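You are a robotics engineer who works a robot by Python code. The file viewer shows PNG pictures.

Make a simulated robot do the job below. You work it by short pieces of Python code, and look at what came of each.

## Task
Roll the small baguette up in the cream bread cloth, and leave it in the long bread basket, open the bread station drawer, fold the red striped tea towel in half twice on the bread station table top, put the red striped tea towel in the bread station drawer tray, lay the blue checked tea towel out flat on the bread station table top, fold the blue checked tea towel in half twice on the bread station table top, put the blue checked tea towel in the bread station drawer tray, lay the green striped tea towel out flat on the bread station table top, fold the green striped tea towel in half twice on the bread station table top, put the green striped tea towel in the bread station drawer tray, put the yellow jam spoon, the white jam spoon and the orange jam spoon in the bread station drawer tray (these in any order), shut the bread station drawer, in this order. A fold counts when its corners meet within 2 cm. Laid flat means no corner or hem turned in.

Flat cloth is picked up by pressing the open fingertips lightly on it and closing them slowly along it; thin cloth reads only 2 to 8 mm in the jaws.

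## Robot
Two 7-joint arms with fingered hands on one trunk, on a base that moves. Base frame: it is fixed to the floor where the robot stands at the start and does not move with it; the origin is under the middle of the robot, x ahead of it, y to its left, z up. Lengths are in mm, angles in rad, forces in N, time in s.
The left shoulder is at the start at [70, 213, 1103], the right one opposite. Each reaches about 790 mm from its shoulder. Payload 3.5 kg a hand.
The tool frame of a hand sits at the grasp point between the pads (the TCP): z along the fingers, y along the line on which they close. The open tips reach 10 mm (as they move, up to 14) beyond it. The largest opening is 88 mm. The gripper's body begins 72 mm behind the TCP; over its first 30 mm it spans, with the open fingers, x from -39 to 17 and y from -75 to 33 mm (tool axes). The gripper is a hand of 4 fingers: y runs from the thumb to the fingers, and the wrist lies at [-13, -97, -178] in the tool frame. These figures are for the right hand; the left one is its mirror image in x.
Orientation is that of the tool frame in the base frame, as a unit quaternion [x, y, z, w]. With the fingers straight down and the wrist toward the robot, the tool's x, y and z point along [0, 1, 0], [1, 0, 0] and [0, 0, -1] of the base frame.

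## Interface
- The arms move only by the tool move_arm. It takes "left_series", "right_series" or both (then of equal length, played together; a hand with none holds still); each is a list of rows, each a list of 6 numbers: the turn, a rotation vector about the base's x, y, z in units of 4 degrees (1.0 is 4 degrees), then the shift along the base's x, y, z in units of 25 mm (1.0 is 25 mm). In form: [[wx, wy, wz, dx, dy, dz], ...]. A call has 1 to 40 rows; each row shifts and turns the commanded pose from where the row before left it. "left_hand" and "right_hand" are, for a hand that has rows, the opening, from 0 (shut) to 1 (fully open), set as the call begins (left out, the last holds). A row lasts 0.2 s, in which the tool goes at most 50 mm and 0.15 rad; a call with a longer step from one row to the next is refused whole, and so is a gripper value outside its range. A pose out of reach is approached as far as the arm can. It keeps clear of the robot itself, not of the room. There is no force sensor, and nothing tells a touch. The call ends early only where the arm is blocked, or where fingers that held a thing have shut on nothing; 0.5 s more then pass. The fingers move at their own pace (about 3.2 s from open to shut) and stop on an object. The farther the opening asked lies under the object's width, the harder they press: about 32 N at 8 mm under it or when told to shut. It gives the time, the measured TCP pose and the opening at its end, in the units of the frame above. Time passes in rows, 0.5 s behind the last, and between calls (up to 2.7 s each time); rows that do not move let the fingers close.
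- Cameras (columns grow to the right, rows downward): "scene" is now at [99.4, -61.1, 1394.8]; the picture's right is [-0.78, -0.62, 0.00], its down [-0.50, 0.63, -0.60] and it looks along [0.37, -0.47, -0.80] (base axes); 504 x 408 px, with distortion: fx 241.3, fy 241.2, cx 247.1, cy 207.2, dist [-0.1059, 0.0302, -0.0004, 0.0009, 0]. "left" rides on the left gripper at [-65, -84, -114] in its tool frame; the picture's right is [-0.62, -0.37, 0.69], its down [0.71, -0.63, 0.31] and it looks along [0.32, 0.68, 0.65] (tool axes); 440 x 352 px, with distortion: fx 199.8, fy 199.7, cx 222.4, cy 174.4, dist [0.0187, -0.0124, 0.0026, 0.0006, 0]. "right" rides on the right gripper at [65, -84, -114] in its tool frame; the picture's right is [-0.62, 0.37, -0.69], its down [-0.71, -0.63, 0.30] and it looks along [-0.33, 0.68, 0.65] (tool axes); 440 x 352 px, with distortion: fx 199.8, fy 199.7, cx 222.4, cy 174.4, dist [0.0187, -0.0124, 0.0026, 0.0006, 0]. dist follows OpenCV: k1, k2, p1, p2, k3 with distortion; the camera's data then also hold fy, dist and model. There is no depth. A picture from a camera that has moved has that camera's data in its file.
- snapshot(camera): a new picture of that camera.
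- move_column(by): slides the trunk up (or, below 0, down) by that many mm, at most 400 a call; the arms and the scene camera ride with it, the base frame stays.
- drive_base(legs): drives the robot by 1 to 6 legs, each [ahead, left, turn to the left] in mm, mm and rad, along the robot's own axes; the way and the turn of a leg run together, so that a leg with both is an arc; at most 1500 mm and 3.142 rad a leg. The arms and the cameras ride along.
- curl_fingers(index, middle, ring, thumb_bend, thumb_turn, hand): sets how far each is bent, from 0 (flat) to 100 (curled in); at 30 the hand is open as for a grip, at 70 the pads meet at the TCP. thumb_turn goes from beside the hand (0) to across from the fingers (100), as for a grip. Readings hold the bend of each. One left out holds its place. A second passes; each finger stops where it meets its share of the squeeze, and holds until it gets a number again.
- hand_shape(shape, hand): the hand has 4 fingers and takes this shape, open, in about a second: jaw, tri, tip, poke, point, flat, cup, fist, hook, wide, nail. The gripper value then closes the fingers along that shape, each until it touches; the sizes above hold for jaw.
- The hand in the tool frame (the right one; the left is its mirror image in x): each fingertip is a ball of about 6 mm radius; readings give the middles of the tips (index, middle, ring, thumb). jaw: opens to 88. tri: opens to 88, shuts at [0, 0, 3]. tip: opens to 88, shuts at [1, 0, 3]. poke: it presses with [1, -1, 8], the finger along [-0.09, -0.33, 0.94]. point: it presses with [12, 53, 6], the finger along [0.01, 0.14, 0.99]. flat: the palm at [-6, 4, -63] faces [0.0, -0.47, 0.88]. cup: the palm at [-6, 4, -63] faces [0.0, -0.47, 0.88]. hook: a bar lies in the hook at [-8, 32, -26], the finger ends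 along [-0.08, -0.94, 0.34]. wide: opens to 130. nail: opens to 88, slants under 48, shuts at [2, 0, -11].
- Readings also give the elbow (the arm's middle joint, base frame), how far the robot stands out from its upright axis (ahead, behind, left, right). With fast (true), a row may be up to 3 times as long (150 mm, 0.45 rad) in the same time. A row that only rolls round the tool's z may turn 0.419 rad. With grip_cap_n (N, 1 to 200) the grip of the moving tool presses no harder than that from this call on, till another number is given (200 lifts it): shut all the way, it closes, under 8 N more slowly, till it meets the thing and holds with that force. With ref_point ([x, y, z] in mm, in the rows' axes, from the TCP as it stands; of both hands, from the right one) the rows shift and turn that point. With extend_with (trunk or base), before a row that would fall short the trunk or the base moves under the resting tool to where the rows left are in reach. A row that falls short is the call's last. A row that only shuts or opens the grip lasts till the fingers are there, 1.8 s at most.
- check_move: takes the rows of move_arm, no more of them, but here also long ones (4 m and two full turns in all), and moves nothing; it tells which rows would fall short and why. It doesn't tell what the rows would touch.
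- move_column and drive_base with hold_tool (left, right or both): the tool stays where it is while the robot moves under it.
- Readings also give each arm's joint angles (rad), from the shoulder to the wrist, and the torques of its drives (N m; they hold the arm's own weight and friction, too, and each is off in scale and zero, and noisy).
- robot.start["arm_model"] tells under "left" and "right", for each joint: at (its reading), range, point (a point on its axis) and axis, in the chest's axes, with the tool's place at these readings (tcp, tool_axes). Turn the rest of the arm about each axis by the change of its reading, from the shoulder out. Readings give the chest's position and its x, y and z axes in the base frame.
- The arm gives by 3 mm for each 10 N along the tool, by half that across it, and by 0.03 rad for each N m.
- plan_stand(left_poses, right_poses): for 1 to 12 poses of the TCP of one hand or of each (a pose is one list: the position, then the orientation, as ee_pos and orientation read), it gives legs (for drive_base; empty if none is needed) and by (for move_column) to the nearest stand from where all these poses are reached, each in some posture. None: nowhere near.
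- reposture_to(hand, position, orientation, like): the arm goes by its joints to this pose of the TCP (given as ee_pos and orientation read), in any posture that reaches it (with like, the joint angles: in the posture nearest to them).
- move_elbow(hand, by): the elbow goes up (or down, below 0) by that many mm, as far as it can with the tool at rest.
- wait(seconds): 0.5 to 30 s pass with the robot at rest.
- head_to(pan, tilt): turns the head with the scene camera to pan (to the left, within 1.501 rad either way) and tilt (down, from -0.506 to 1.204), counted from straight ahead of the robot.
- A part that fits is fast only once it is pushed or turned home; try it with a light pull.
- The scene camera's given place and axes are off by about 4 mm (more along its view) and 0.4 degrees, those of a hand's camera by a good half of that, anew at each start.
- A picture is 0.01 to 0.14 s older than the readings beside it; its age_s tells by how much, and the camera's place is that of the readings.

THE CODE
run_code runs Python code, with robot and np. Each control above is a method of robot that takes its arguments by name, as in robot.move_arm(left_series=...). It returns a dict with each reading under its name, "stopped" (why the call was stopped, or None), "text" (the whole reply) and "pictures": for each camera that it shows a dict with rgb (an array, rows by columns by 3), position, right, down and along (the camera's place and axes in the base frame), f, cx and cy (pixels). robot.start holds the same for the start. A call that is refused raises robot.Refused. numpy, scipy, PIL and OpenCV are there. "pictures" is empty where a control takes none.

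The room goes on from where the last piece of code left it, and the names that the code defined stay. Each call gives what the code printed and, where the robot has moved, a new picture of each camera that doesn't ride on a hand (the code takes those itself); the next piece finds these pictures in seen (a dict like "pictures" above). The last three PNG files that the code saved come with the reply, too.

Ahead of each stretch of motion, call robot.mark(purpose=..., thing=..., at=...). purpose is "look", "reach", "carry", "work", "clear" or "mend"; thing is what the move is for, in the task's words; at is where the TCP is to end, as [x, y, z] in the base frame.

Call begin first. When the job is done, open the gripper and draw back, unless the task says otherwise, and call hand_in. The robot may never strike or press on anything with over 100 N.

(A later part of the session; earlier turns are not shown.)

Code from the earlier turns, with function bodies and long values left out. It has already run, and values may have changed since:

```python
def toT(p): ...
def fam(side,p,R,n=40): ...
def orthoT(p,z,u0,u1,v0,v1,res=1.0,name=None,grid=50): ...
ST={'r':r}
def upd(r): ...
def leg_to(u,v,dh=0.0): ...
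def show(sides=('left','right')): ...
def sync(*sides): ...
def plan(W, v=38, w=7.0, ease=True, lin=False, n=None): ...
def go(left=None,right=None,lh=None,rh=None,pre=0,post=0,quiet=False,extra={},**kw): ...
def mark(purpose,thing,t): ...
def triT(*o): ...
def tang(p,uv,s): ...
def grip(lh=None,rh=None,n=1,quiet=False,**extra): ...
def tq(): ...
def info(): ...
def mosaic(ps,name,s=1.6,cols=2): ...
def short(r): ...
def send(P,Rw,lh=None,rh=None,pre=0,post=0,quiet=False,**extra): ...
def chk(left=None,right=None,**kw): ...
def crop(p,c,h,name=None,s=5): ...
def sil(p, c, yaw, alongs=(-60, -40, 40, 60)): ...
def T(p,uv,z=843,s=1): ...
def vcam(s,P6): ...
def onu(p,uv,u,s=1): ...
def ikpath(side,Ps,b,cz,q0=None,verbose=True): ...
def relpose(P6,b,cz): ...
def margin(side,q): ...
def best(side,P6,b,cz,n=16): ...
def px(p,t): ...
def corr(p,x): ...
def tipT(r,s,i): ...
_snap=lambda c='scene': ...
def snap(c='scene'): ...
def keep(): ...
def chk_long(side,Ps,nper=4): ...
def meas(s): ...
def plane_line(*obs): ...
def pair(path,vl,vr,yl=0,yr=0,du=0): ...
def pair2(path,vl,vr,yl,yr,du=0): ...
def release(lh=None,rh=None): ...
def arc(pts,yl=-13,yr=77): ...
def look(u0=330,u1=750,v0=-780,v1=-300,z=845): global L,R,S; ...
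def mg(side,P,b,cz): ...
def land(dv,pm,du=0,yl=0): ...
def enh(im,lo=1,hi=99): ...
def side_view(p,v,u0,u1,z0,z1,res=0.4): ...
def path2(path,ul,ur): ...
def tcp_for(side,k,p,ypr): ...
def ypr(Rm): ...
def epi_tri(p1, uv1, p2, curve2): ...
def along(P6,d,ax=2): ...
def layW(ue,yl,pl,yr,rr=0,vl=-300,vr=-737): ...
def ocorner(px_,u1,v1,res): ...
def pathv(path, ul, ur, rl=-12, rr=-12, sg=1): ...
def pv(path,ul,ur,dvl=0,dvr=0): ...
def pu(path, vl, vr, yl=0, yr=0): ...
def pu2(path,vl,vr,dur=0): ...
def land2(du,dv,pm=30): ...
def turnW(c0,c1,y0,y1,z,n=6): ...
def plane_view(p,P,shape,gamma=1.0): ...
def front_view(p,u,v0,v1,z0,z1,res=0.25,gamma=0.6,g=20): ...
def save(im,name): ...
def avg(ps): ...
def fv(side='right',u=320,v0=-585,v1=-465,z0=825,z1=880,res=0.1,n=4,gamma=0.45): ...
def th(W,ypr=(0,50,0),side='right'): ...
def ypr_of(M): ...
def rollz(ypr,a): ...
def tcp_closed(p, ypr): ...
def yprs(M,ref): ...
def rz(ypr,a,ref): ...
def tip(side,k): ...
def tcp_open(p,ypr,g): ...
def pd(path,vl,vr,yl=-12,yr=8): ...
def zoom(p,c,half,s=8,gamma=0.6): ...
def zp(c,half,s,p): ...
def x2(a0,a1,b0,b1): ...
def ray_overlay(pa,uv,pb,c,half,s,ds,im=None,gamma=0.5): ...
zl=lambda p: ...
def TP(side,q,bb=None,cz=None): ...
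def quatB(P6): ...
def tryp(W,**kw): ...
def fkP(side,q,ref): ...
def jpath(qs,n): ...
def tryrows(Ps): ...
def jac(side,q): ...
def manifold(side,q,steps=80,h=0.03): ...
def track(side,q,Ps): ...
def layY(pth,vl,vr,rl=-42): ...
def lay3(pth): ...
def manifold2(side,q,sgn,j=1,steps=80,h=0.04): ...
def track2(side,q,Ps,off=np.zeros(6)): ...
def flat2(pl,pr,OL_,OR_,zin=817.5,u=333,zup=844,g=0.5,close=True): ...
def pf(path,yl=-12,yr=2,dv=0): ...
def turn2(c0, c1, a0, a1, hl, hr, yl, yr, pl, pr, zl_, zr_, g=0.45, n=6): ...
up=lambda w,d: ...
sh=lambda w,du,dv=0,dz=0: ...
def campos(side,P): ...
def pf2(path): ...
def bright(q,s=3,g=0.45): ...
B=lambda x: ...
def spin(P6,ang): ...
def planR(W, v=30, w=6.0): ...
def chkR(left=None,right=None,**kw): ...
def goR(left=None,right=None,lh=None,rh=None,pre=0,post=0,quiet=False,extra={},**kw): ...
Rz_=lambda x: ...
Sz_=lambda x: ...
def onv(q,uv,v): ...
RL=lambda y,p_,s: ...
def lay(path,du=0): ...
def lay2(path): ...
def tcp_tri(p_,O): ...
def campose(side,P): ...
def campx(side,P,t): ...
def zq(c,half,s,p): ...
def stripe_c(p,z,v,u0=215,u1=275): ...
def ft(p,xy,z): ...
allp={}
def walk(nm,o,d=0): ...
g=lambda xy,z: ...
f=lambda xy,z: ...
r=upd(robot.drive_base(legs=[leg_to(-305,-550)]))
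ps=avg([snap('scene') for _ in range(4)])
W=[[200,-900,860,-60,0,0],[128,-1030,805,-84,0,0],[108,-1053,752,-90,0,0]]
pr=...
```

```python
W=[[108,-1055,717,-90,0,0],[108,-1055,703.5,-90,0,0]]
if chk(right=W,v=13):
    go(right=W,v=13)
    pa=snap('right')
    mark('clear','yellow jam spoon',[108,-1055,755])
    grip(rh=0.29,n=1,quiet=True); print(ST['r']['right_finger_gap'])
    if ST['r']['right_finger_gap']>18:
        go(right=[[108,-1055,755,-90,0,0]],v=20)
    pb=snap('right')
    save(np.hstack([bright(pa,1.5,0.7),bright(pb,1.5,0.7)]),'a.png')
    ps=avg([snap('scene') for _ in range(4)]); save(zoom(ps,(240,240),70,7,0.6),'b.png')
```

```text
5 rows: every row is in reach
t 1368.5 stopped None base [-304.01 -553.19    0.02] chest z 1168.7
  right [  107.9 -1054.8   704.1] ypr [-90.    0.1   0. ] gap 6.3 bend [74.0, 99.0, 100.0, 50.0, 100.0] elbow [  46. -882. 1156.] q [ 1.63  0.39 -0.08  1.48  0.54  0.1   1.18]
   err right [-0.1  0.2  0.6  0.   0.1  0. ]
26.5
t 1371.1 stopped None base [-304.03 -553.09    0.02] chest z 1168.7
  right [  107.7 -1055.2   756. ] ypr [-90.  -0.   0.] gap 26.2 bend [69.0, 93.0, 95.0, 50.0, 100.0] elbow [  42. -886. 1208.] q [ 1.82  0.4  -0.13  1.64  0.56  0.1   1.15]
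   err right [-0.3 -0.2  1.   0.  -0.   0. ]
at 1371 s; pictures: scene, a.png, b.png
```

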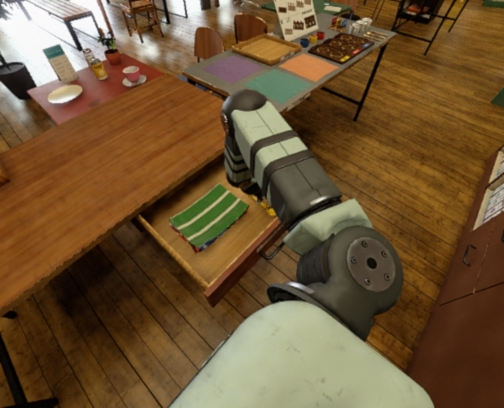

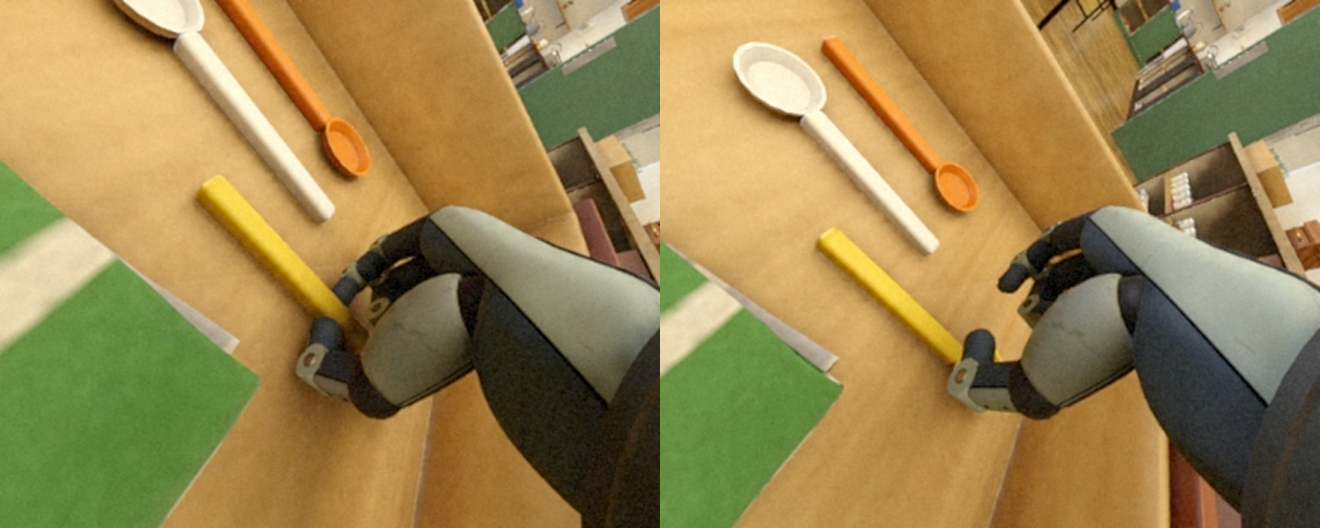

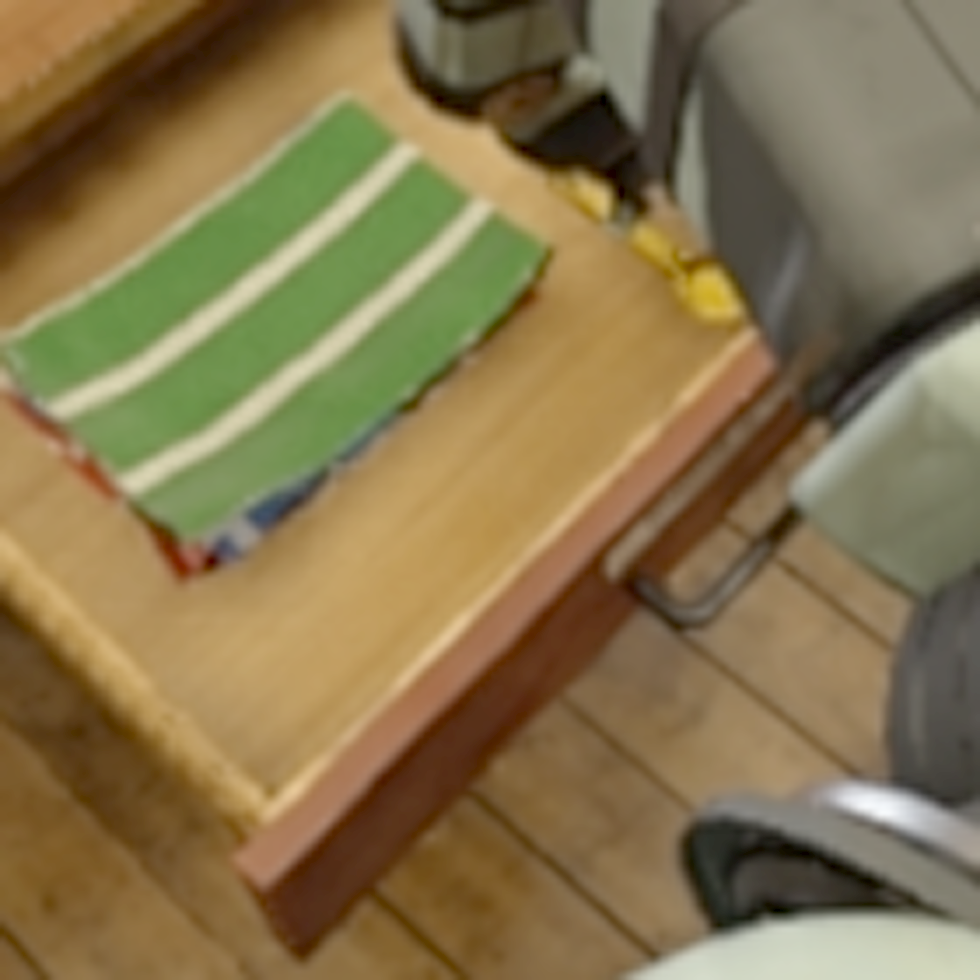

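```python
g=lambda xy,z: T(ps,zq((240,240),70,7,xy),z)
print('bar',g((692,618),734),g((780,535),734),'post foot',g((637,585),734),'panel',g((265,895),810),g((775,368),810))
W=[[95,-1045,840,-75,5,0],[-20,-990,880,-25,15,0]]
W2=[[-100,-955,820,-5,25,0],[-100,-953,720,0,28,0],[-75,-953,694,0,28,0],[318,-953,694,0,28,0]]
ok=chk(right=W+W2,v=40)
print(campx('right',W[-1],[135,-770,730]),campx('right',W[-1],[135,-1000,730]))
if ok:
    mark('reach','bread station drawer',[-60,-953,694])
    go(right=W,v=40,w=8)
    pr=avg([snap('right') for _ in range(6)]); save(bright(pr,2,0.7),'a.png')
    c=px(pr,[135,-775,728]); print(c); save(zoom(pr,c,30,16,0.6),'b.png')
```

```text
bar [ -45.2 -887.1  734. ] [ -49.5 -947.4  734. ] post foot [ -15.8 -882.9  734. ] panel [ -14.2 -663.5  810. ] [ -13.4 -976.3  810. ]
27 rows: right hand would fall short: row 10, 12, 13, 24, 25, 26, 27 (row 10: joint 4 at its end (1 is at the shoulder); short by 9.0 mm and 0.052 rad; another posture of the arm reaches the last pose; with extend_with the robot looks for a place from which the rows are in reach)
(np.float64(-99.0), np.float64(38.0), np.float64(347.0)) (np.float64(141.0), np.float64(161.0), np.float64(347.0))
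at 1371 s; pictures: scene
```

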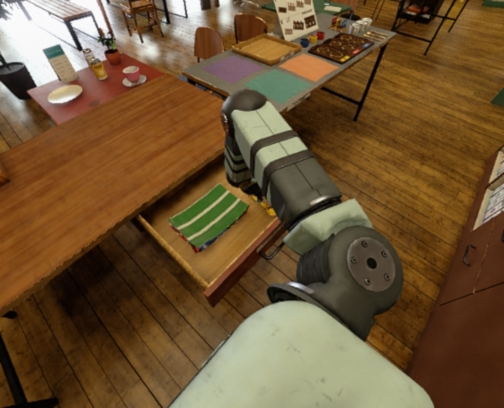

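```python
def full(W_,**kw):
    P_,Rw_=plan({'right':W_},**kw); t=robot.check_move(right_series=Rw_['right'][:40])['text']
    print(len(Rw_['right']),'\n'.join(l for l in t.split('\n') if 'fingertips at' not in l)[:420])
A=[[95,-1060,835,-80,3,0],[-20,-1075,850,-50,10,0],[-100,-1050,790,-25,18,0],[-105,-990,715,-8,26,0],[-70,-955,694,0,28,0],[318,-955,694,0,28,0]]
full(A,v=40,w=8)
B=[[95,-1060,835,-80,3,0],[-20,-1060,850,-55,10,0],[-100,-1020,790,-35,18,0],[-105,-975,715,-20,26,0],[-70,-955,694,-15,28,0],[318,-955,694,-15,28,0]]
full(B,v=40,w=8)
C_=[[95,-1060,835,-80,3,0],[-20,-1060,850,-55,10,0],[-100,-1020,790,-35,18,0],[-105,-975,715,-10,26,0],[-70,-955,694,0,28,0],[150,-955,694,0,28,0],[318,-955,700,0,38,0]]
full(C_,v=40,w=8)
```

```text
25 right hand would fall short: row 22, 23, 24, 25 (row 22: joint 1 at its end (1 is at the shoulder); short by 7.0 mm and 0.0 rad; another posture of the arm reaches the last pose; with extend_with the robot looks for a place from which the rows are in reach)
23 right hand would fall short: row 20, 21, 22, 23 (row 20: joint 1, 2 at its end (1 is at the shoulder); short by 13.0 mm and 0.0 rad; another posture of the arm reaches the last pose; with extend_with the robot looks for a place from which the rows are in reach)
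25 right hand would fall short: row 22, 23, 24, 25 (row 22: joint 1, 2 at its end (1 is at the shoulder); short by 27.0 mm and 0.017 rad; another posture of the arm reaches the last pose; with extend_with the robot looks for a place from which the rows are in reach)
at 1371 s; pictures: scene
```

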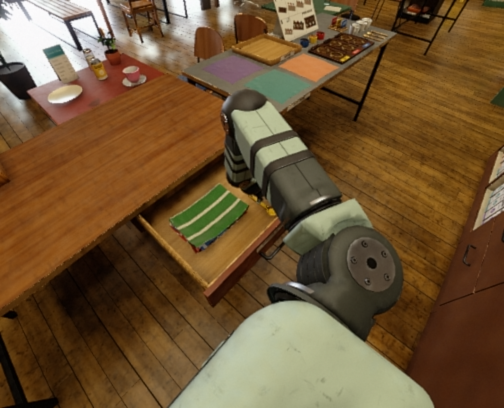

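```python
b_=[-304,-553,0.02]
for Pp in ([-90,-955,694,0,28,0],[100,-955,694,0,28,0],[318,-955,694,0,28,0]):
    p_,R_=relpose(Pp,b_,1168.7); F=fam('right',p_,R_,50); print(Pp)
    last=None
    for el,q_ in F:
        if last is None or np.abs(q_-last).max()>0.3: print('  ',el.round(),q_.round(2),round(margin('right',q_),2)); last=q_
```

```text
[-90, -955, 694, 0, 28, 0]
   [-132. -241. -217.] [-0.81  0.03 -2.29  1.72  0.78 -0.26 -2.98] 0.02
   [  29. -475. -128.] [-0.29  1.2   1.57  1.59 -1.45  0.07 -1.96] 0.02
   [-137. -383. -127.] [ 2.01  2.53  0.11  1.76 -0.32 -0.36 -2.45] 0.04
   [  16. -475. -124.] [-0.43  1.19  1.76  1.61 -1.38  0.03 -1.98] 0.08
   [-123. -404. -120.] [ 2.01  2.43 -0.01  1.75 -0.48 -0.34 -2.38] 0.14
   [ -11. -471. -118.] [ 2.45  1.99 -1.    1.64 -1.24 -0.06 -2.03] 0.23
   [-110. -418. -116.] [ 2.02  2.36 -0.1   1.74 -0.6  -0.31 -2.32] 0.21
   [ -50. -458. -112.] [ 2.19  2.1  -0.57  1.69 -1.02 -0.18 -2.13] 0.45
[100, -955, 694, 0, 28, 0]
   [  88. -205. -295.] [ 0.04 -0.12 -1.85  1.49  1.17  0.44  2.93] 0.07
   [  -6. -272. -280.] [-0.33  0.14 -2.45  1.58  0.69  0.12 -2.98] 0.02
   [ -10. -428. -185.] [ 2.6   2.3  -0.18  1.63 -0.26 -0.   -2.3 ] 0.27
   [ 296. -276. -177.] [ 1.    0.19 -0.28  1.41  1.44  1.7   1.75] 0.03
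   [  20. -454. -162.] [ 2.7   2.13 -0.48  1.61 -0.49  0.05 -2.14] 0.27
   [ 312. -260. -160.] [ 1.08  0.13 -0.38  1.54  0.96  1.68  1.35] 0.33
   [ 322. -237. -150.] [ 1.11  0.03 -0.66  1.63 -0.04  1.66  0.63] 0.35
   [  40. -465. -150.] [-0.33  1.09  2.44  1.6  -0.61  0.08 -2.05] 0.12
   [ 321. -246. -150.] [ 1.12  0.07 -0.52  1.61  0.43  1.66  0.96] 0.35
   [  78. -475. -133.] [-0.01  1.19  1.94  1.57 -0.8   0.17 -1.91] 0.63
   [ 116. -476. -122.] [ 0.42  1.2   1.34  1.54 -0.97  0.27 -1.78] 0.49
   [ 234. -424. -120.] [ 1.08  0.81  0.04  1.41 -1.45  0.77 -1.39] 0.02
   [ 125. -476. -120.] [ 0.52  1.19  1.2   1.53 -1.01  0.3  -1.75] 0.46
   [ 226. -432. -118.] [ 1.07  0.86  0.12  1.42 -1.41  0.72 -1.42] 0.06
   [ 155. -469. -115.] [ 0.78  1.13  0.8   1.5  -1.13  0.4  -1.65] 0.33
   [ 205. -447. -115.] [ 1.02  0.96  0.3   1.45 -1.32  0.6  -1.49] 0.14
[318, -955, 694, 0, 28, 0]
   [ 237. -265. -236.] [ 0.58  0.09 -1.96  0.71  0.6   0.47  2.35] 0.49
   [ 264. -245. -219.] [ 0.73  0.02 -1.56  0.75  0.53  0.67  1.93] 0.42
   [ 191. -378. -211.] [ 0.43  0.66  2.53  0.84 -0.   -0.07 -2.26] 0.04
   [ 283. -238. -201.] [ 0.84 -0.01 -1.33  0.78  0.42  0.79  1.63] 0.4
   [ 199. -388. -198.] [ 0.51  0.72  2.25  0.83 -0.13 -0.06 -2.05] 0.32
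   [ 218. -396. -176.] [ 0.68  0.77  1.73  0.8  -0.34  0.   -1.68] 0.77
   [ 312. -245. -164.] [ 1.03  0.03 -0.97  0.83  0.12  0.9   1.08] 0.44
   [ 234. -395. -162.] [ 0.82  0.76  1.36  0.77 -0.45  0.08 -1.42] 0.74
   [ 251. -389. -149.] [ 0.95  0.72  0.97  0.74 -0.55  0.19 -1.15] 0.7
   [ 320. -260. -146.] [ 1.11  0.1  -0.8   0.84 -0.06  0.91  0.77] 0.5
   [ 266. -380. -141.] [ 1.04  0.67  0.66  0.72 -0.59  0.3  -0.92] 0.68
   [ 283. -366. -132.] [ 1.13  0.58  0.31  0.71 -0.61  0.45 -0.64] 0.68
   [ 322. -293. -128.] [ 1.19  0.23 -0.54  0.8  -0.32  0.84  0.31] 0.63
   [ 309. -331. -123.] [ 1.2   0.4  -0.21  0.75 -0.51  0.69 -0.14] 0.72
at 1371 s; pictures: none, as the robot has not moved
```

```python
import re
def full2(W_,**kw):
    P_,Rw_=plan({'right':W_},**kw); t=robot.check_move(right_series=Rw_['right'][:40])['text']
    m_=re.search(r'would fall short: (row [\d, ]+)\(([^;]*);',t)
    return len(Rw_['right']),('OK' if 'every row' in t else (m_.group(1),m_.group(2)) if m_ else t[:150])
for y0 in (0,15,30):
    for p0 in (5,15):
        for v0 in (-930,-1000):
            Wv=[[95,-1055,835,-70,3,0],[0,-1060,848,-35+y0/2,5,0],[-90,-1030,790,-10+y0,p0,0],[-100,v0-10,715,y0,p0,0],[-75,v0,690,y0,p0,0],[100,v0,692,y0*0.7,20,0],[318,v0,694,y0*0.3,28,0]]
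            print(y0,p0,v0,full2(Wv,v=36,w=8))
```

```text
0 5 -930 (28, ('row 24, 25, 26, 27, 28 ', 'row 24: joint 1, 2 at its end (1 is at the shoulder)'))
0 5 -1000 (26, ('row 22, 23, 24, 25, 26 ', 'row 22: joint 1 at its end (1 is at the shoulder)'))
0 15 -930 (30, ('row 26, 27, 28, 29, 30 ', 'row 26: joint 1, 2 at its end (1 is at the shoulder)'))
0 15 -1000 (27, ('row 23, 24, 25, 26, 27 ', 'row 23: joint 1 at its end (1 is at the shoulder)'))
15 5 -930 (31, ('row 27, 28, 29, 30, 31 ', 'row 27: joint 1 at its end (1 is at the shoulder)'))
15 5 -1000 (28, ('row 24, 25, 26, 27, 28 ', 'row 24: joint 1 at its end (1 is at the shoulder)'))
15 15 -930 (31, ('row 27, 28, 29, 30, 31 ', 'row 27: joint 1 at its end (1 is at the shoulder)'))
15 15 -1000 (29, ('row 25, 26, 27, 28, 29 ', 'row 25: joint 1 at its end (1 is at the shoulder)'))
30 5 -930 (33, 'OK')
30 5 -1000 (31, 'OK')
30 15 -930 (34, ('row 29, 30, 31, 32, 33, 34 ', 'row 29: joint 1 at its end (1 is at the shoulder)'))
30 15 -1000 (31, ('row 26, 27, 28, 29, 30, 31 ', 'row 26: joint 1 at its end (1 is at the shoulder)'))
at 1371 s; pictures: scene
```

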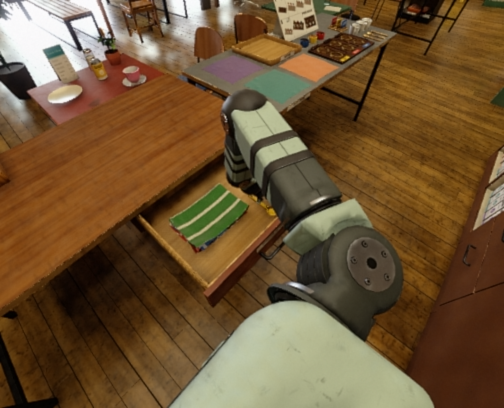

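```python
for y0,p0,v0 in ((30,5,-965),(35,5,-965),(40,5,-965),(35,10,-965),(45,10,-965),(30,0,-965),(20,0,-965)):
    for ye,pe in ((10,25),(y0,20)):
        Wv=[[95,-1055,835,-70,3,0],[0,-1050,848,-20,3,0],[-105,-1015,800,y0-10,p0,0],[-120,v0-8,720,y0,p0,0],[-95,v0,690,y0,p0,0],[100,v0,692,(y0+ye)/2,(p0+pe)/2,0],[310,v0,694,ye,pe,0]]
        print(y0,p0,v0,ye,pe,full2(Wv,v=36,w=8))
```

```text
30 5 -965 10 25 (32, ('row 28, 29, 30, 31, 32 ', 'row 28: joint 1 at its end (1 is at the shoulder)'))
30 5 -965 30 20 (32, ('row 27, 28, 29, 30, 31, 32 ', 'row 27: joint 1 at its end (1 is at the shoulder)'))
35 5 -965 10 25 (33, 'OK')
35 5 -965 35 20 (33, ('row 32, 33 ', 'row 32: the arm is stretched'))
40 5 -965 10 25 (33, 'OK')
40 5 -965 40 20 (33, ('row 32, 33 ', 'row 32: the arm is stretched'))
35 10 -965 10 25 (33, ('row 29, 30, 31, 32, 33 ', 'row 29: joint 1 at its end (1 is at the shoulder)'))
35 10 -965 35 20 (33, ('row 27, 28, 29, 30, 31, 32, 33 ', 'row 27: joint 1 at its end (1 is at the shoulder)'))
45 10 -965 10 25 (34, ('row 29, 30, 31, 32, 33, 34 ', 'row 29: joint 1 at its end (1 is at the shoulder)'))
45 10 -965 45 20 (34, ('row 27, 28, 29, 30, 31, 32, 33, 34 ', 'row 27: joint 1 at its end (1 is at the shoulder)'))
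30 0 -965 10 25 (32, 'OK')
30 0 -965 30 20 (32, ('row 32 ', 'row 32: the arm is stretched'))
20 0 -965 10 25 (30, 'OK')
20 0 -965 20 20 (30, 'OK')
at 1371 s; pictures: scene
```

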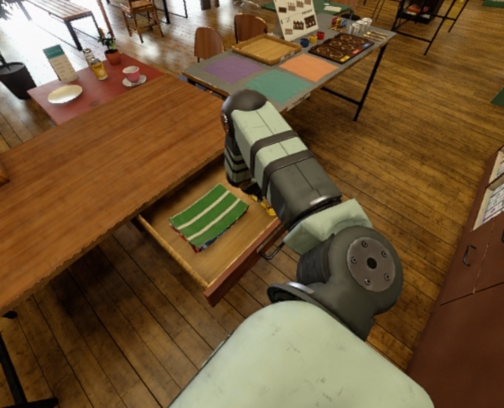

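```python
def route(y0,p0,v0,ye,pe):
    return [[95,-1055,835,-70,2,0],[0,-1040,850,-25,0,0],[-100,-1005,805,y0-5,p0,0],[-118,v0-8,720,y0,p0,0],[-100,v0,682,y0,p0,0]],[[60,v0,684,y0,p0+6,0],[200,v0,690,ye,pe-4,0],[305,v0,694,ye,pe,0]]
for y0,p0,ye in ((0,0,0),(10,0,5),(0,-5,0),(10,-5,0),(20,0,5),(20,-5,5)):
    a,b=route(y0,p0,-958,ye,24); print(y0,p0,full2(a+b,v=36,w=8),full2(a+b,v=30,w=8))
print(campx('right',[0,-1040,850,-25,0,0],[135,-770,730]),campx('right',[-100,-1005,805,5,0,0],[135,-770,730]),campx('right',[-30,-1020,850,10,0,0],[135,-770,730]))
```

```text
0 0 (28, ('row 25, 26, 27, 28 ', 'row 25: joint 1 at its end (1 is at the shoulder)')) (33, ('row 29, 30, 31, 32, 33 ', 'row 29: joint 1 at its end (1 is at the shoulder)'))
10 0 (32, 'OK') (36, ('row 31, 32, 33, 34, 35, 36 ', 'row 31: joint 1 at its end (1 is at the shoulder)'))
0 -5 (28, 'OK') (32, 'OK')
10 -5 (32, 'OK') (36, 'OK')
20 0 (34, 'OK') (38, 'OK')
20 -5 (34, 'OK') (38, 'OK')
(np.float64(-178.0), np.float64(-54.0), np.float64(344.0)) (np.float64(158.0), np.float64(2.0), np.float64(413.0)) (np.float64(123.0), np.float64(27.0), np.float64(400.0))
at 1371 s; pictures: scene
```

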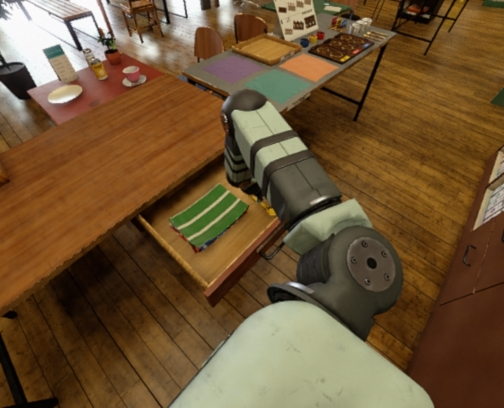

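```python
for Pl in ([130,-860,800,0,15,0],[130,-860,790,10,10,0],[140,-850,795,0,20,0],[120,-860,785,5,10,0]):
    print(Pl,campose('right',Pl)[0].round(),campx('right',Pl,[138,-772,725]))
Pl=[125,-858,790,8,10,0]
a,b=route(15,-3,-958,5,24)
Wv=[[110,-1030,790,-70,2,0],[115,-930,800,-25,6,0],Pl]
print(full2(Wv+[[60,-890,845,12,3,0],[-40,-950,850,15,-3,0],[-110,-962,800,15,-3,0]]+a[3:]+b,v=40,w=8))
```

```text
[130, -860, 800, 0, 15, 0] [  19. -795.  888.] (np.float64(79.0), np.float64(168.0), np.float64(202.0))
[130, -860, 790, 10, 10, 0] [  18. -814.  888.] (np.float64(106.0), np.float64(152.0), np.float64(205.0))
[140, -850, 795, 0, 20, 0] [  22. -785.  873.] (np.float64(77.0), np.float64(185.0), np.float64(188.0))
[120, -860, 785, 5, 10, 0] [  12. -804.  883.] (np.float64(110.0), np.float64(147.0), np.float64(203.0))
(40, 'OK')
at 1371 s; pictures: scene
```

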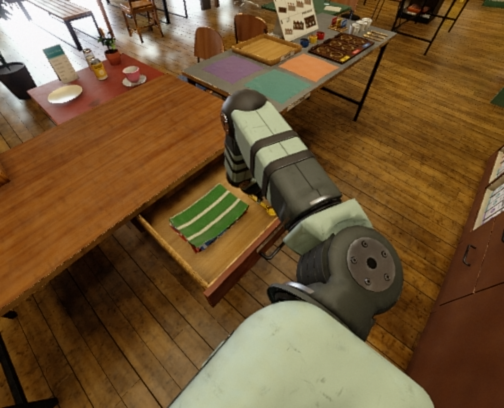

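```python
mark('look','blue checked tea towel',Pl)
go(right=Wv,v=40,w=8)
pr=avg([snap('right') for _ in range(8)]); save(bright(pr,2,0.7),'a.png')
c=px(pr,[142,-772,725]); print(c); save(zoom(pr,c,32,16,0.55),'b.png')
```

```text
t 1374.3 stopped None base [-304.01 -553.19    0.02] chest z 1169.0
  right [ 125.6 -857.5  791.8] ypr [ 8.  10.1  0. ] gap 26.2 bend [69.0, 93.0, 95.0, 50.0, 100.0] elbow [  57. -848. 1201.] q [ 1.77  0.23 -0.54  2.07 -1.18  0.86 -0.98]
   err right [0.6 0.5 1.8 0.  0.1 0. ]
[111.18 153.06]
at 1374 s; pictures: scene, a.png, b.png
```

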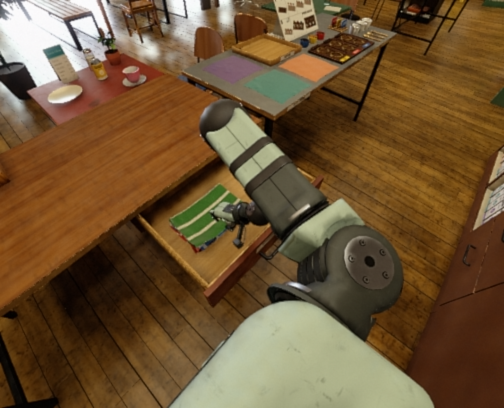

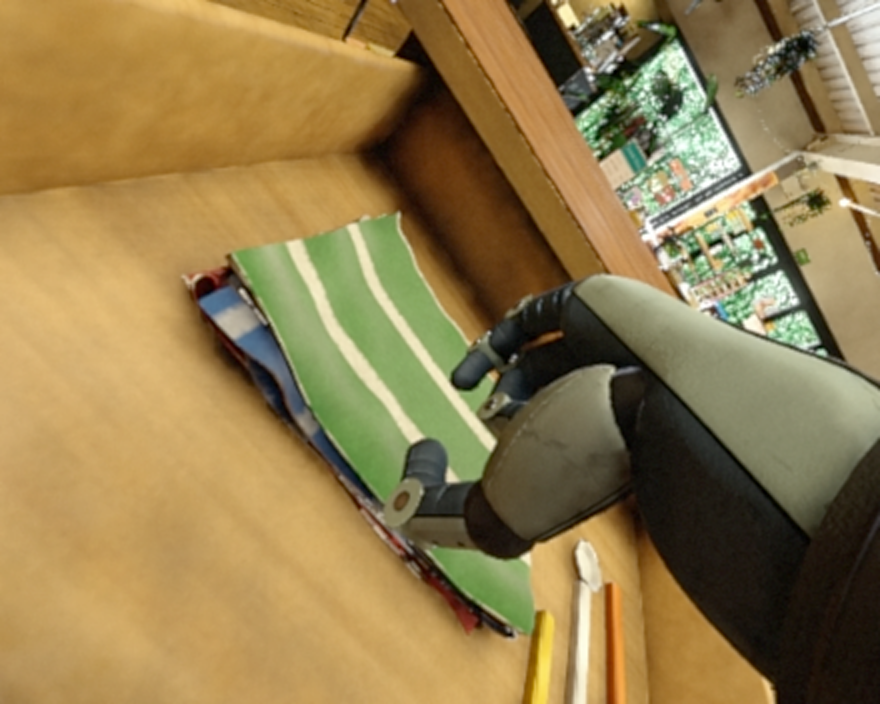

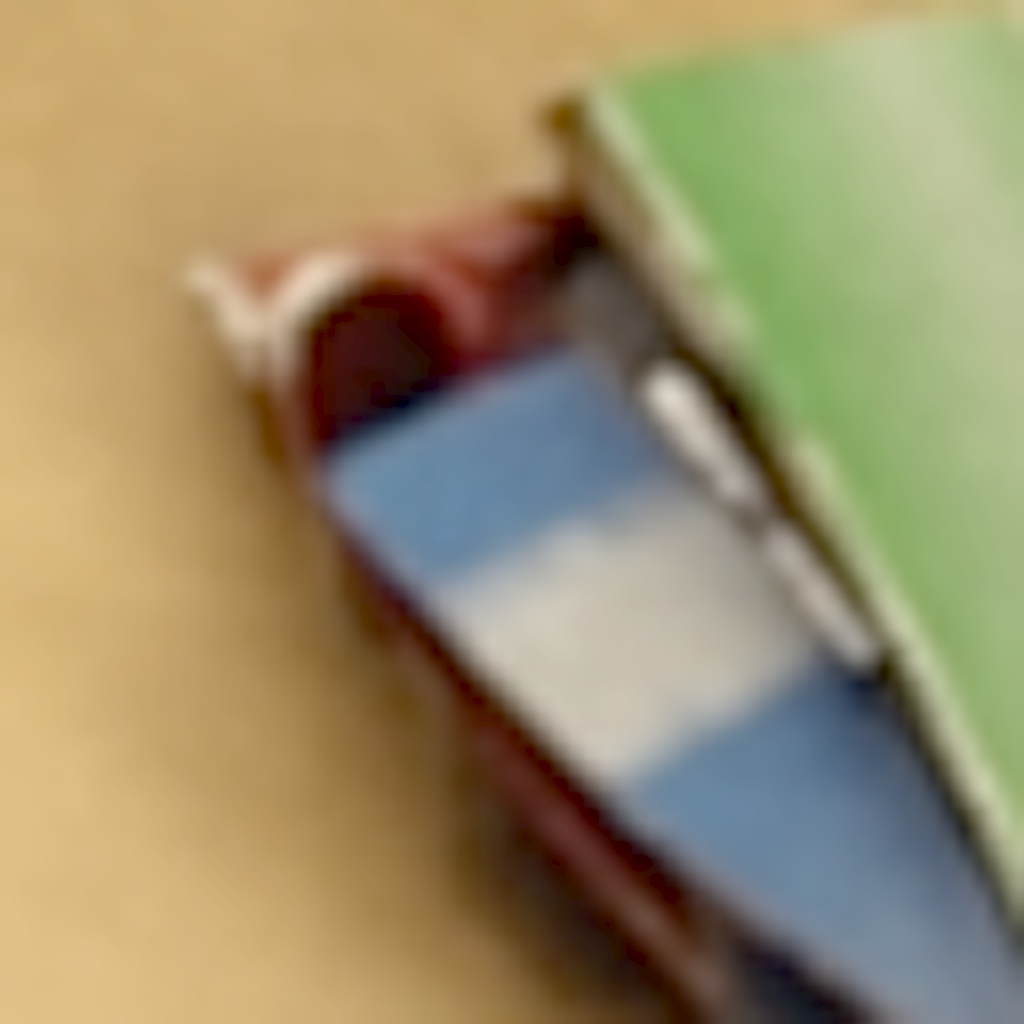

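```python
f=lambda xy,z: T(pr,zq(c,32,16,xy),z)
for z in (718,722,726,730): print(z,'low',f((322,475),z),'top',f((648,372),z),'red',f((190,270),z),'green',f((585,90),z))
print(toT(pr['position']))
for k,p_ in allp.items():
    if p_['rgb'].shape[1]==440:
        q_=toT(p_['position']); 
        if q_[0]<200 and q_[2]<1000 and -1000<q_[1]<-650: print(k,q_.round(),np.round(px(p_,[135,-772,723])))
```

```text
718 low [ 139.2 -763.4  718. ] top [ 161.7 -765.5  718. ] red [ 141.5 -750.1  718. ] green [ 172.6 -747.7  718. ]
722 low [ 136.3 -764.5  722. ] top [ 158.3 -766.5  722. ] red [ 138.6 -751.5  722. ] green [ 169.  -749.1  722. ]
726 low [ 133.4 -765.5  726. ] top [ 154.9 -767.5  726. ] red [ 135.6 -752.9  726. ] green [ 165.3 -750.6  726. ]
730 low [ 130.5 -766.6  730. ] top [ 151.5 -768.5  730. ] red [ 132.7 -754.2  730. ] green [ 161.6 -752.   730. ]
[  15.3  -807.93  888.8 ]
pr [  80. -928.  948.] [-109.   99.]
pl0 [ 186. -687.  830.] [438. 116.]
pl2 [  52. -822.  848.] [285. 272.]
pr2 [  80. -928.  948.] [-109.   99.]
pa [  48. -822.  844.] [273. 260.]
prs[0] [ 172. -654.  916.] [243. -83.]
prs[1] [ 172. -654.  916.] [243. -83.]
prs[2] [ 172. -654.  916.] [243. -83.]
prs[3] [ 172. -654.  916.] [243. -83.]
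prA [  80. -928.  948.] [-109.   99.]
prB [  80. -928.  948.] [-109.   99.]
prC [  80. -928.  948.] [-109.   99.]
prD [  80. -928.  948.] [-109.   99.]
p_ [  80. -928.  948.] [-109.   99.]
at 1374 s; pictures: none, as the robot has not moved
```

```python
o1=allp['pl2']; o2=allp['pa']
save(zoom(o1,(280,262),42,12,0.55),'a.png'); save(zoom(o2,(270,252),42,12,0.55),'b.png')
save(zoom(pr,(120,165),42,12,0.4),'c.png')
```

```text
at 1374 s; pictures: a.png, b.png, c.png
```

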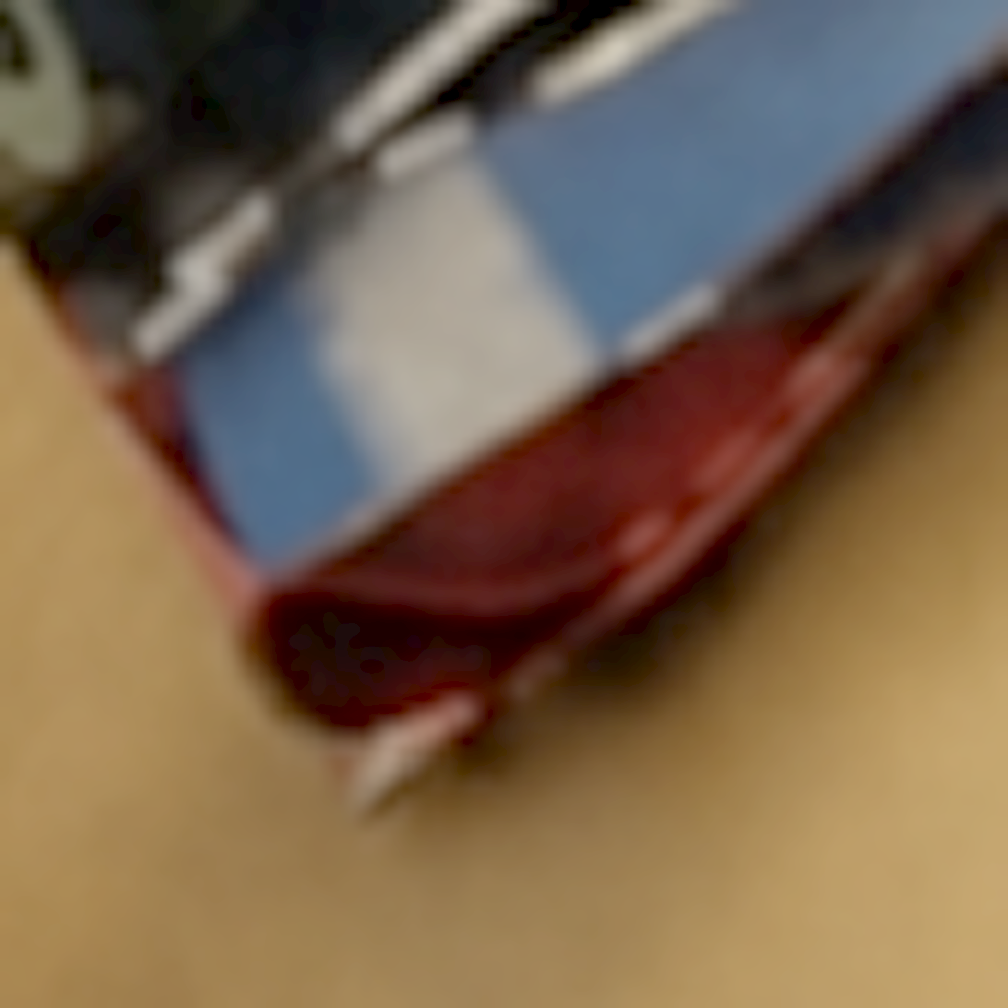

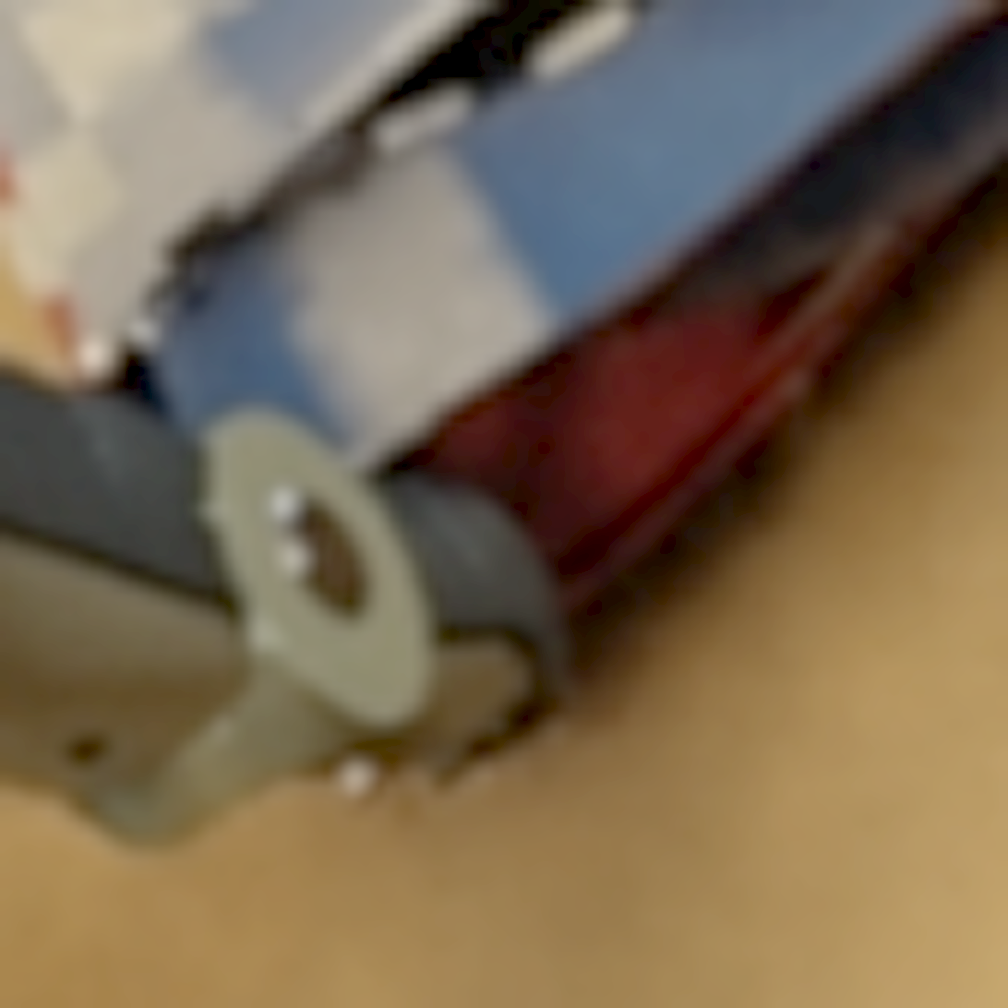

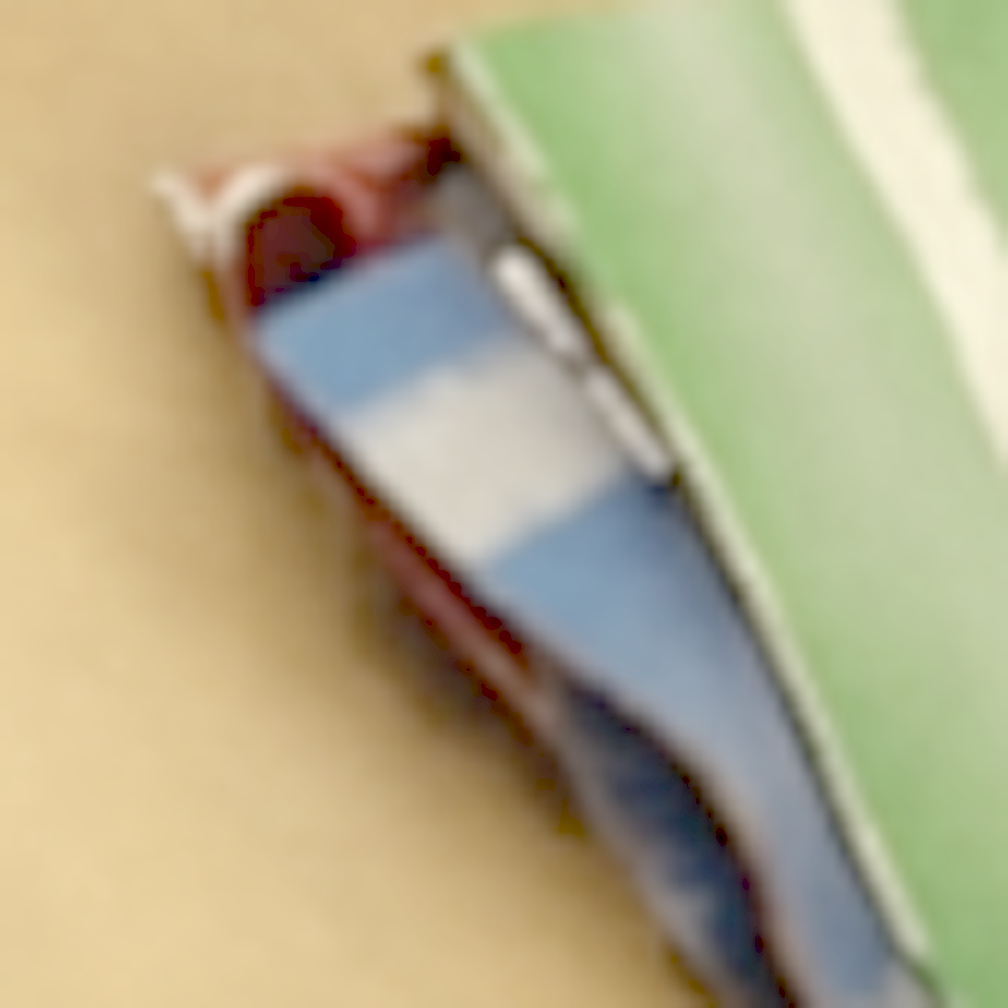

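```python
fo=lambda xy,z: T(o1,zq((280,262),42,12,xy),z); fn=lambda xy,z: T(pr,zq((120,165),42,12,xy),z)
for z in (712,718,724,730):
    print(z,'OLD red',fo((358,812),z),'low',fo((257,577),z),'L2',fo((140,355),z),'L1',fo((100,365),z))
    print('    NOW red',fn((152,180),z),'low',fn((252,330),z),'hem',fn((500,262),z),'gray',fn((432,205),z),fn((455,245),z))
print('band edge old',fo((398,492),724),fo((600,365),724),fo((480,150),724),'now',fn((338,420),724),fn((472,570),724),fn((625,470),724))
```

```text
712 OLD red [ 145.2 -748.4  712. ] low [ 162.1 -750.7  712. ] L2 [ 183.  -751.8  712. ] L1 [ 185.6 -748.4  712. ]
    NOW red [ 145.7 -748.2  712. ] low [ 143.6 -761.7  712. ] hem [ 166.6 -764.7  712. ] gray [ 164.9 -758.   712. ] [ 164.1 -761.8  712. ]
718 OLD red [ 141.1 -751.6  718. ] low [ 157.3 -753.9  718. ] L2 [ 177.2 -754.9  718. ] L1 [ 179.8 -751.6  718. ]
    NOW red [ 141.3 -750.2  718. ] low [ 139.2 -763.2  718. ] hem [ 161.4 -766.1  718. ] gray [ 159.9 -759.7  718. ] [ 159.  -763.4  718. ]
724 OLD red [ 137.1 -754.8  724. ] low [ 152.4 -757.   724. ] L2 [ 171.5 -758.   724. ] L1 [ 173.9 -754.8  724. ]
    NOW red [ 136.9 -752.2  724. ] low [ 134.9 -764.8  724. ] hem [ 156.3 -767.6  724. ] gray [ 154.8 -761.4  724. ] [ 154. -765.  724.]
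730 OLD red [ 133. -758.  730.] low [ 147.6 -760.1  730. ] L2 [ 165.7 -761.   730. ] L1 [ 168. -758.  730.]
    NOW red [ 132.4 -754.3  730. ] low [ 130.5 -766.4  730. ] hem [ 151.2 -769.1  730. ] gray [ 149.7 -763.1  730. ] [ 148.9 -766.5  730. ]
band edge old [ 148.3 -768.4  724. ] [ 143.  -783.7  724. ] [ 159.3 -786.8  724. ] now [ 135.3 -773.2  724. ] [ 135.4 -787.4  724. ] [ 152.3 -786.6  724. ]
at 1374 s; pictures: none, as the robot has not moved
```

```python
a,b=route(15,-3,-958,5,24)
for Pl2 in ([125,-815,778,-45,0,0],[135,-820,775,-40,0,0],[150,-820,775,-30,-5,0],[140,-815,775,-35,-10,0],[120,-812,778,-55,0,0]):
    print(Pl2,campose('right',Pl2)[0].round(),campx('right',Pl2,[143,-765,725]),full2([Pl2,[60,-890,845,0,0,0],[-40,-950,850,15,-3,0],[-110,-962,800,15,-3,0]]+a[3:]+b,v=44,w=8))
```

```text
[125, -815, 778, -45, 0, 0] [ 112. -710.  892.] (np.float64(117.0), np.float64(204.0), np.float64(178.0)) (54, 'OK')
[135, -820, 775, -40, 0, 0] [ 112. -716.  889.] (np.float64(113.0), np.float64(211.0), np.float64(173.0)) (51, 'OK')
[150, -820, 775, -30, -5, 0] [ 119. -727.  896.] (np.float64(115.0), np.float64(214.0), np.float64(176.0)) (47, 'OK')
[140, -815, 775, -35, -10, 0] [ 126. -726.  902.] (np.float64(127.0), np.float64(204.0), np.float64(181.0)) (51, 'OK')
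[120, -812, 778, -55, 0, 0] [ 125. -706.  892.] (np.float64(117.0), np.float64(209.0), np.float64(177.0)) (59, 'OK')
at 1374 s; pictures: scene
```

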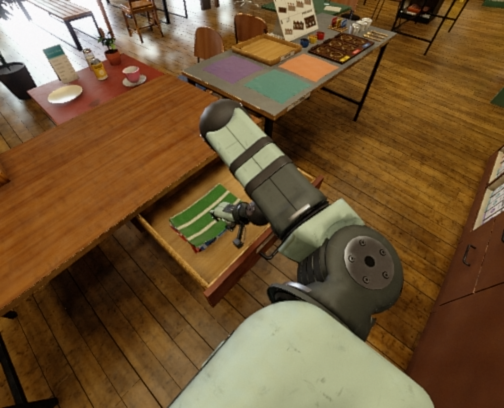

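```python
Pl2=[170,-822,772,-20,0,0]
print(campose('right',Pl2)[0].round(),campx('right',Pl2,[143,-765,725]))
prE=pr
if chk(right=[Pl2]):
    mark('look','blue checked tea towel',Pl2)
    go(right=[Pl2])
    pr=avg([snap('right') for _ in range(8)]); save(bright(pr,2,0.7),'a.png')
    c2=px(pr,[145,-770,725]); print(c2); save(zoom(pr,c2,36,14,0.45),'b.png')
```

```text
[ 113. -732.  886.] (np.float64(101.0), np.float64(230.0), np.float64(166.0))
6 rows: every row is in reach
t 1376.3 stopped None base [-304.01 -553.19    0.02] chest z 1168.8
  right [ 170.3 -821.8  773. ] ypr [-19.8  -0.    0. ] gap 26.2 bend [69.0, 93.0, 95.0, 50.0, 100.0] elbow [  59. -773. 1244.] q [ 1.92  0.01 -0.06  1.98  0.19  0.66  0.42]
   err right [ 0.3  0.2  1.   0.2 -0.   0. ]
[108.51 231.  ]
at 1376 s; pictures: scene, a.png, b.png
```

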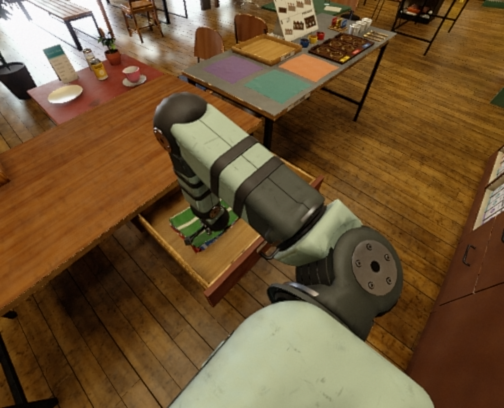

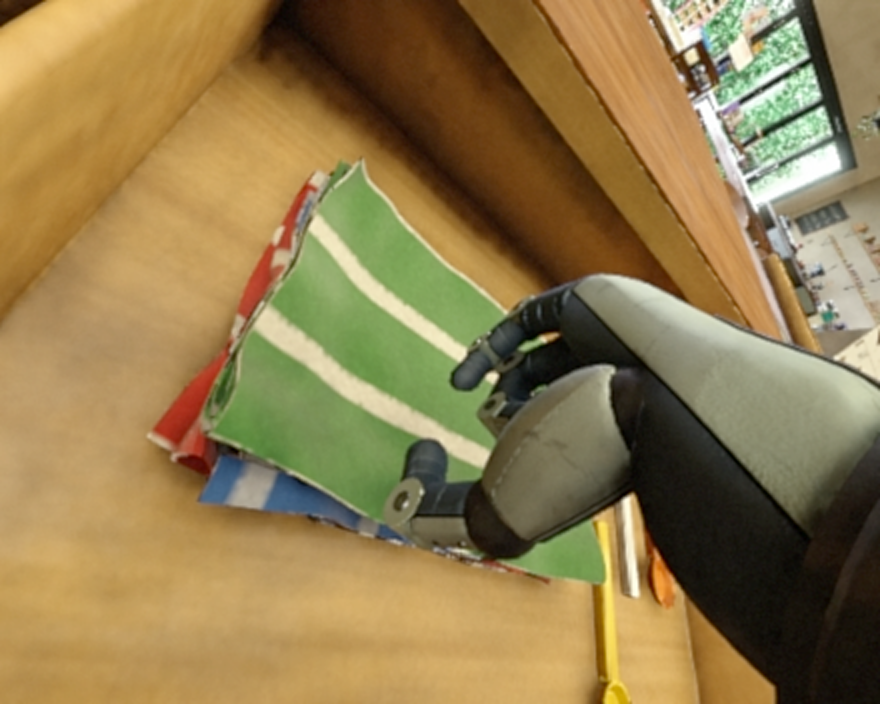

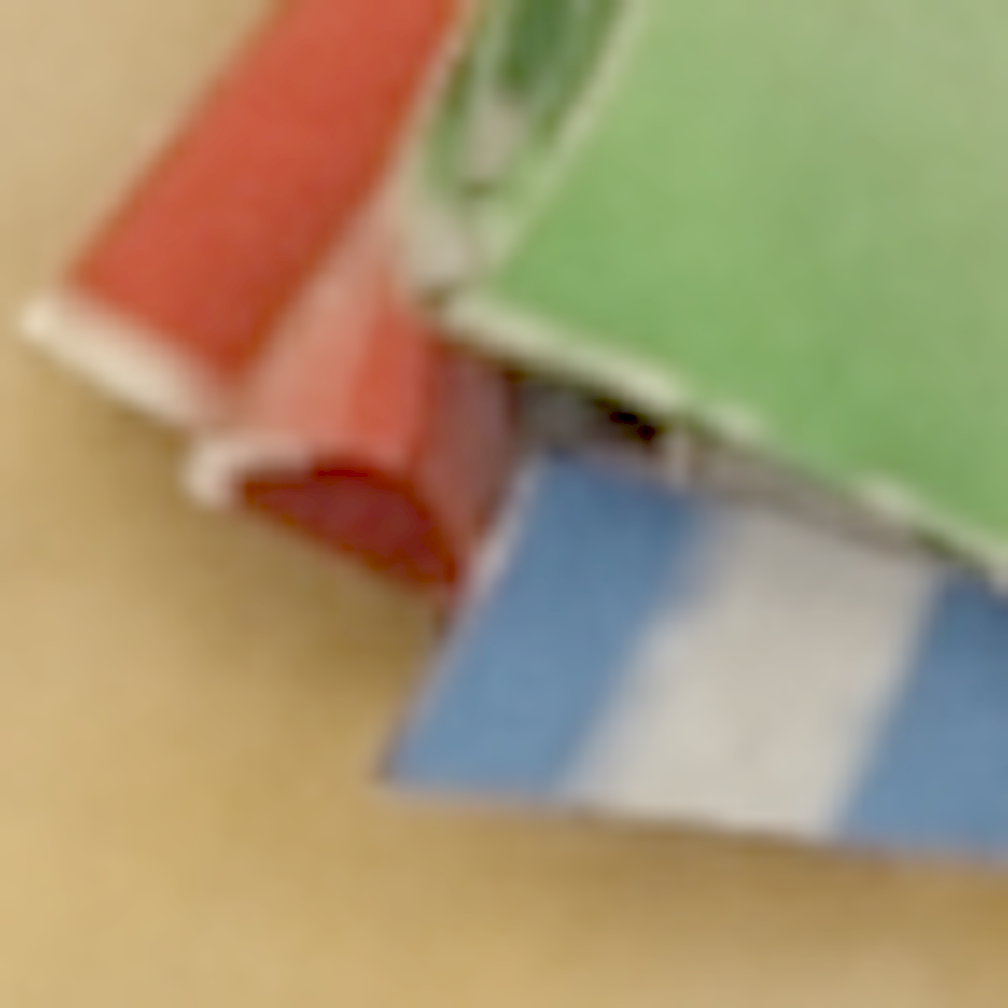

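```python
A2=lambda xy:(pr,zq(c2,36,14,xy),1); A1=lambda xy:(prE,zq((120,165),42,12,xy),1)
low=triT(A2((378,780)),A1((250,328))); print('low',low)
print('red tip',triT(A2((25,320)),A1((152,180))))
print('green crease',triT(A2((445,310)),A1((445,45))))
for nm,x,y in (('junction',(535,455),(445,238)),('gray corner',(520,430),(430,210)),('hem start',(680,455),(505,258)),('band/hem',(935,570),(630,470))):
    t_=triT(A2(x),A1(y)); print(nm,t_,np.linalg.norm(t_[0]-low[0]).round(1))
save(zoom(pr,(112,227),14,36,0.3),'a.png'); save(zoom(prE,(117,144),14,36,0.3),'b.png')
```

```text
low (array([ 130.5, -767.1,  731. ]), [0.9, 0.9])
red tip (array([ 149.8, -747.4,  707.6]), [1.0, 1.0])
green crease (array([ 147.3, -758.2,  745.8]), [1.0, 1.0])
junction (array([ 145.5, -767.2,  734.2]), [0.5, 0.5]) 15.3
gray corner (array([ 145.8, -765.5,  735.1]), [1.0, 1.0]) 15.9
hem start (array([ 146.1, -771.7,  738. ]), [1.3, 1.3]) 17.7
band/hem (array([ 146.3, -788.2,  732.3]), [0.5, 0.5]) 26.4
at 1376 s; pictures: a.png, b.png
```

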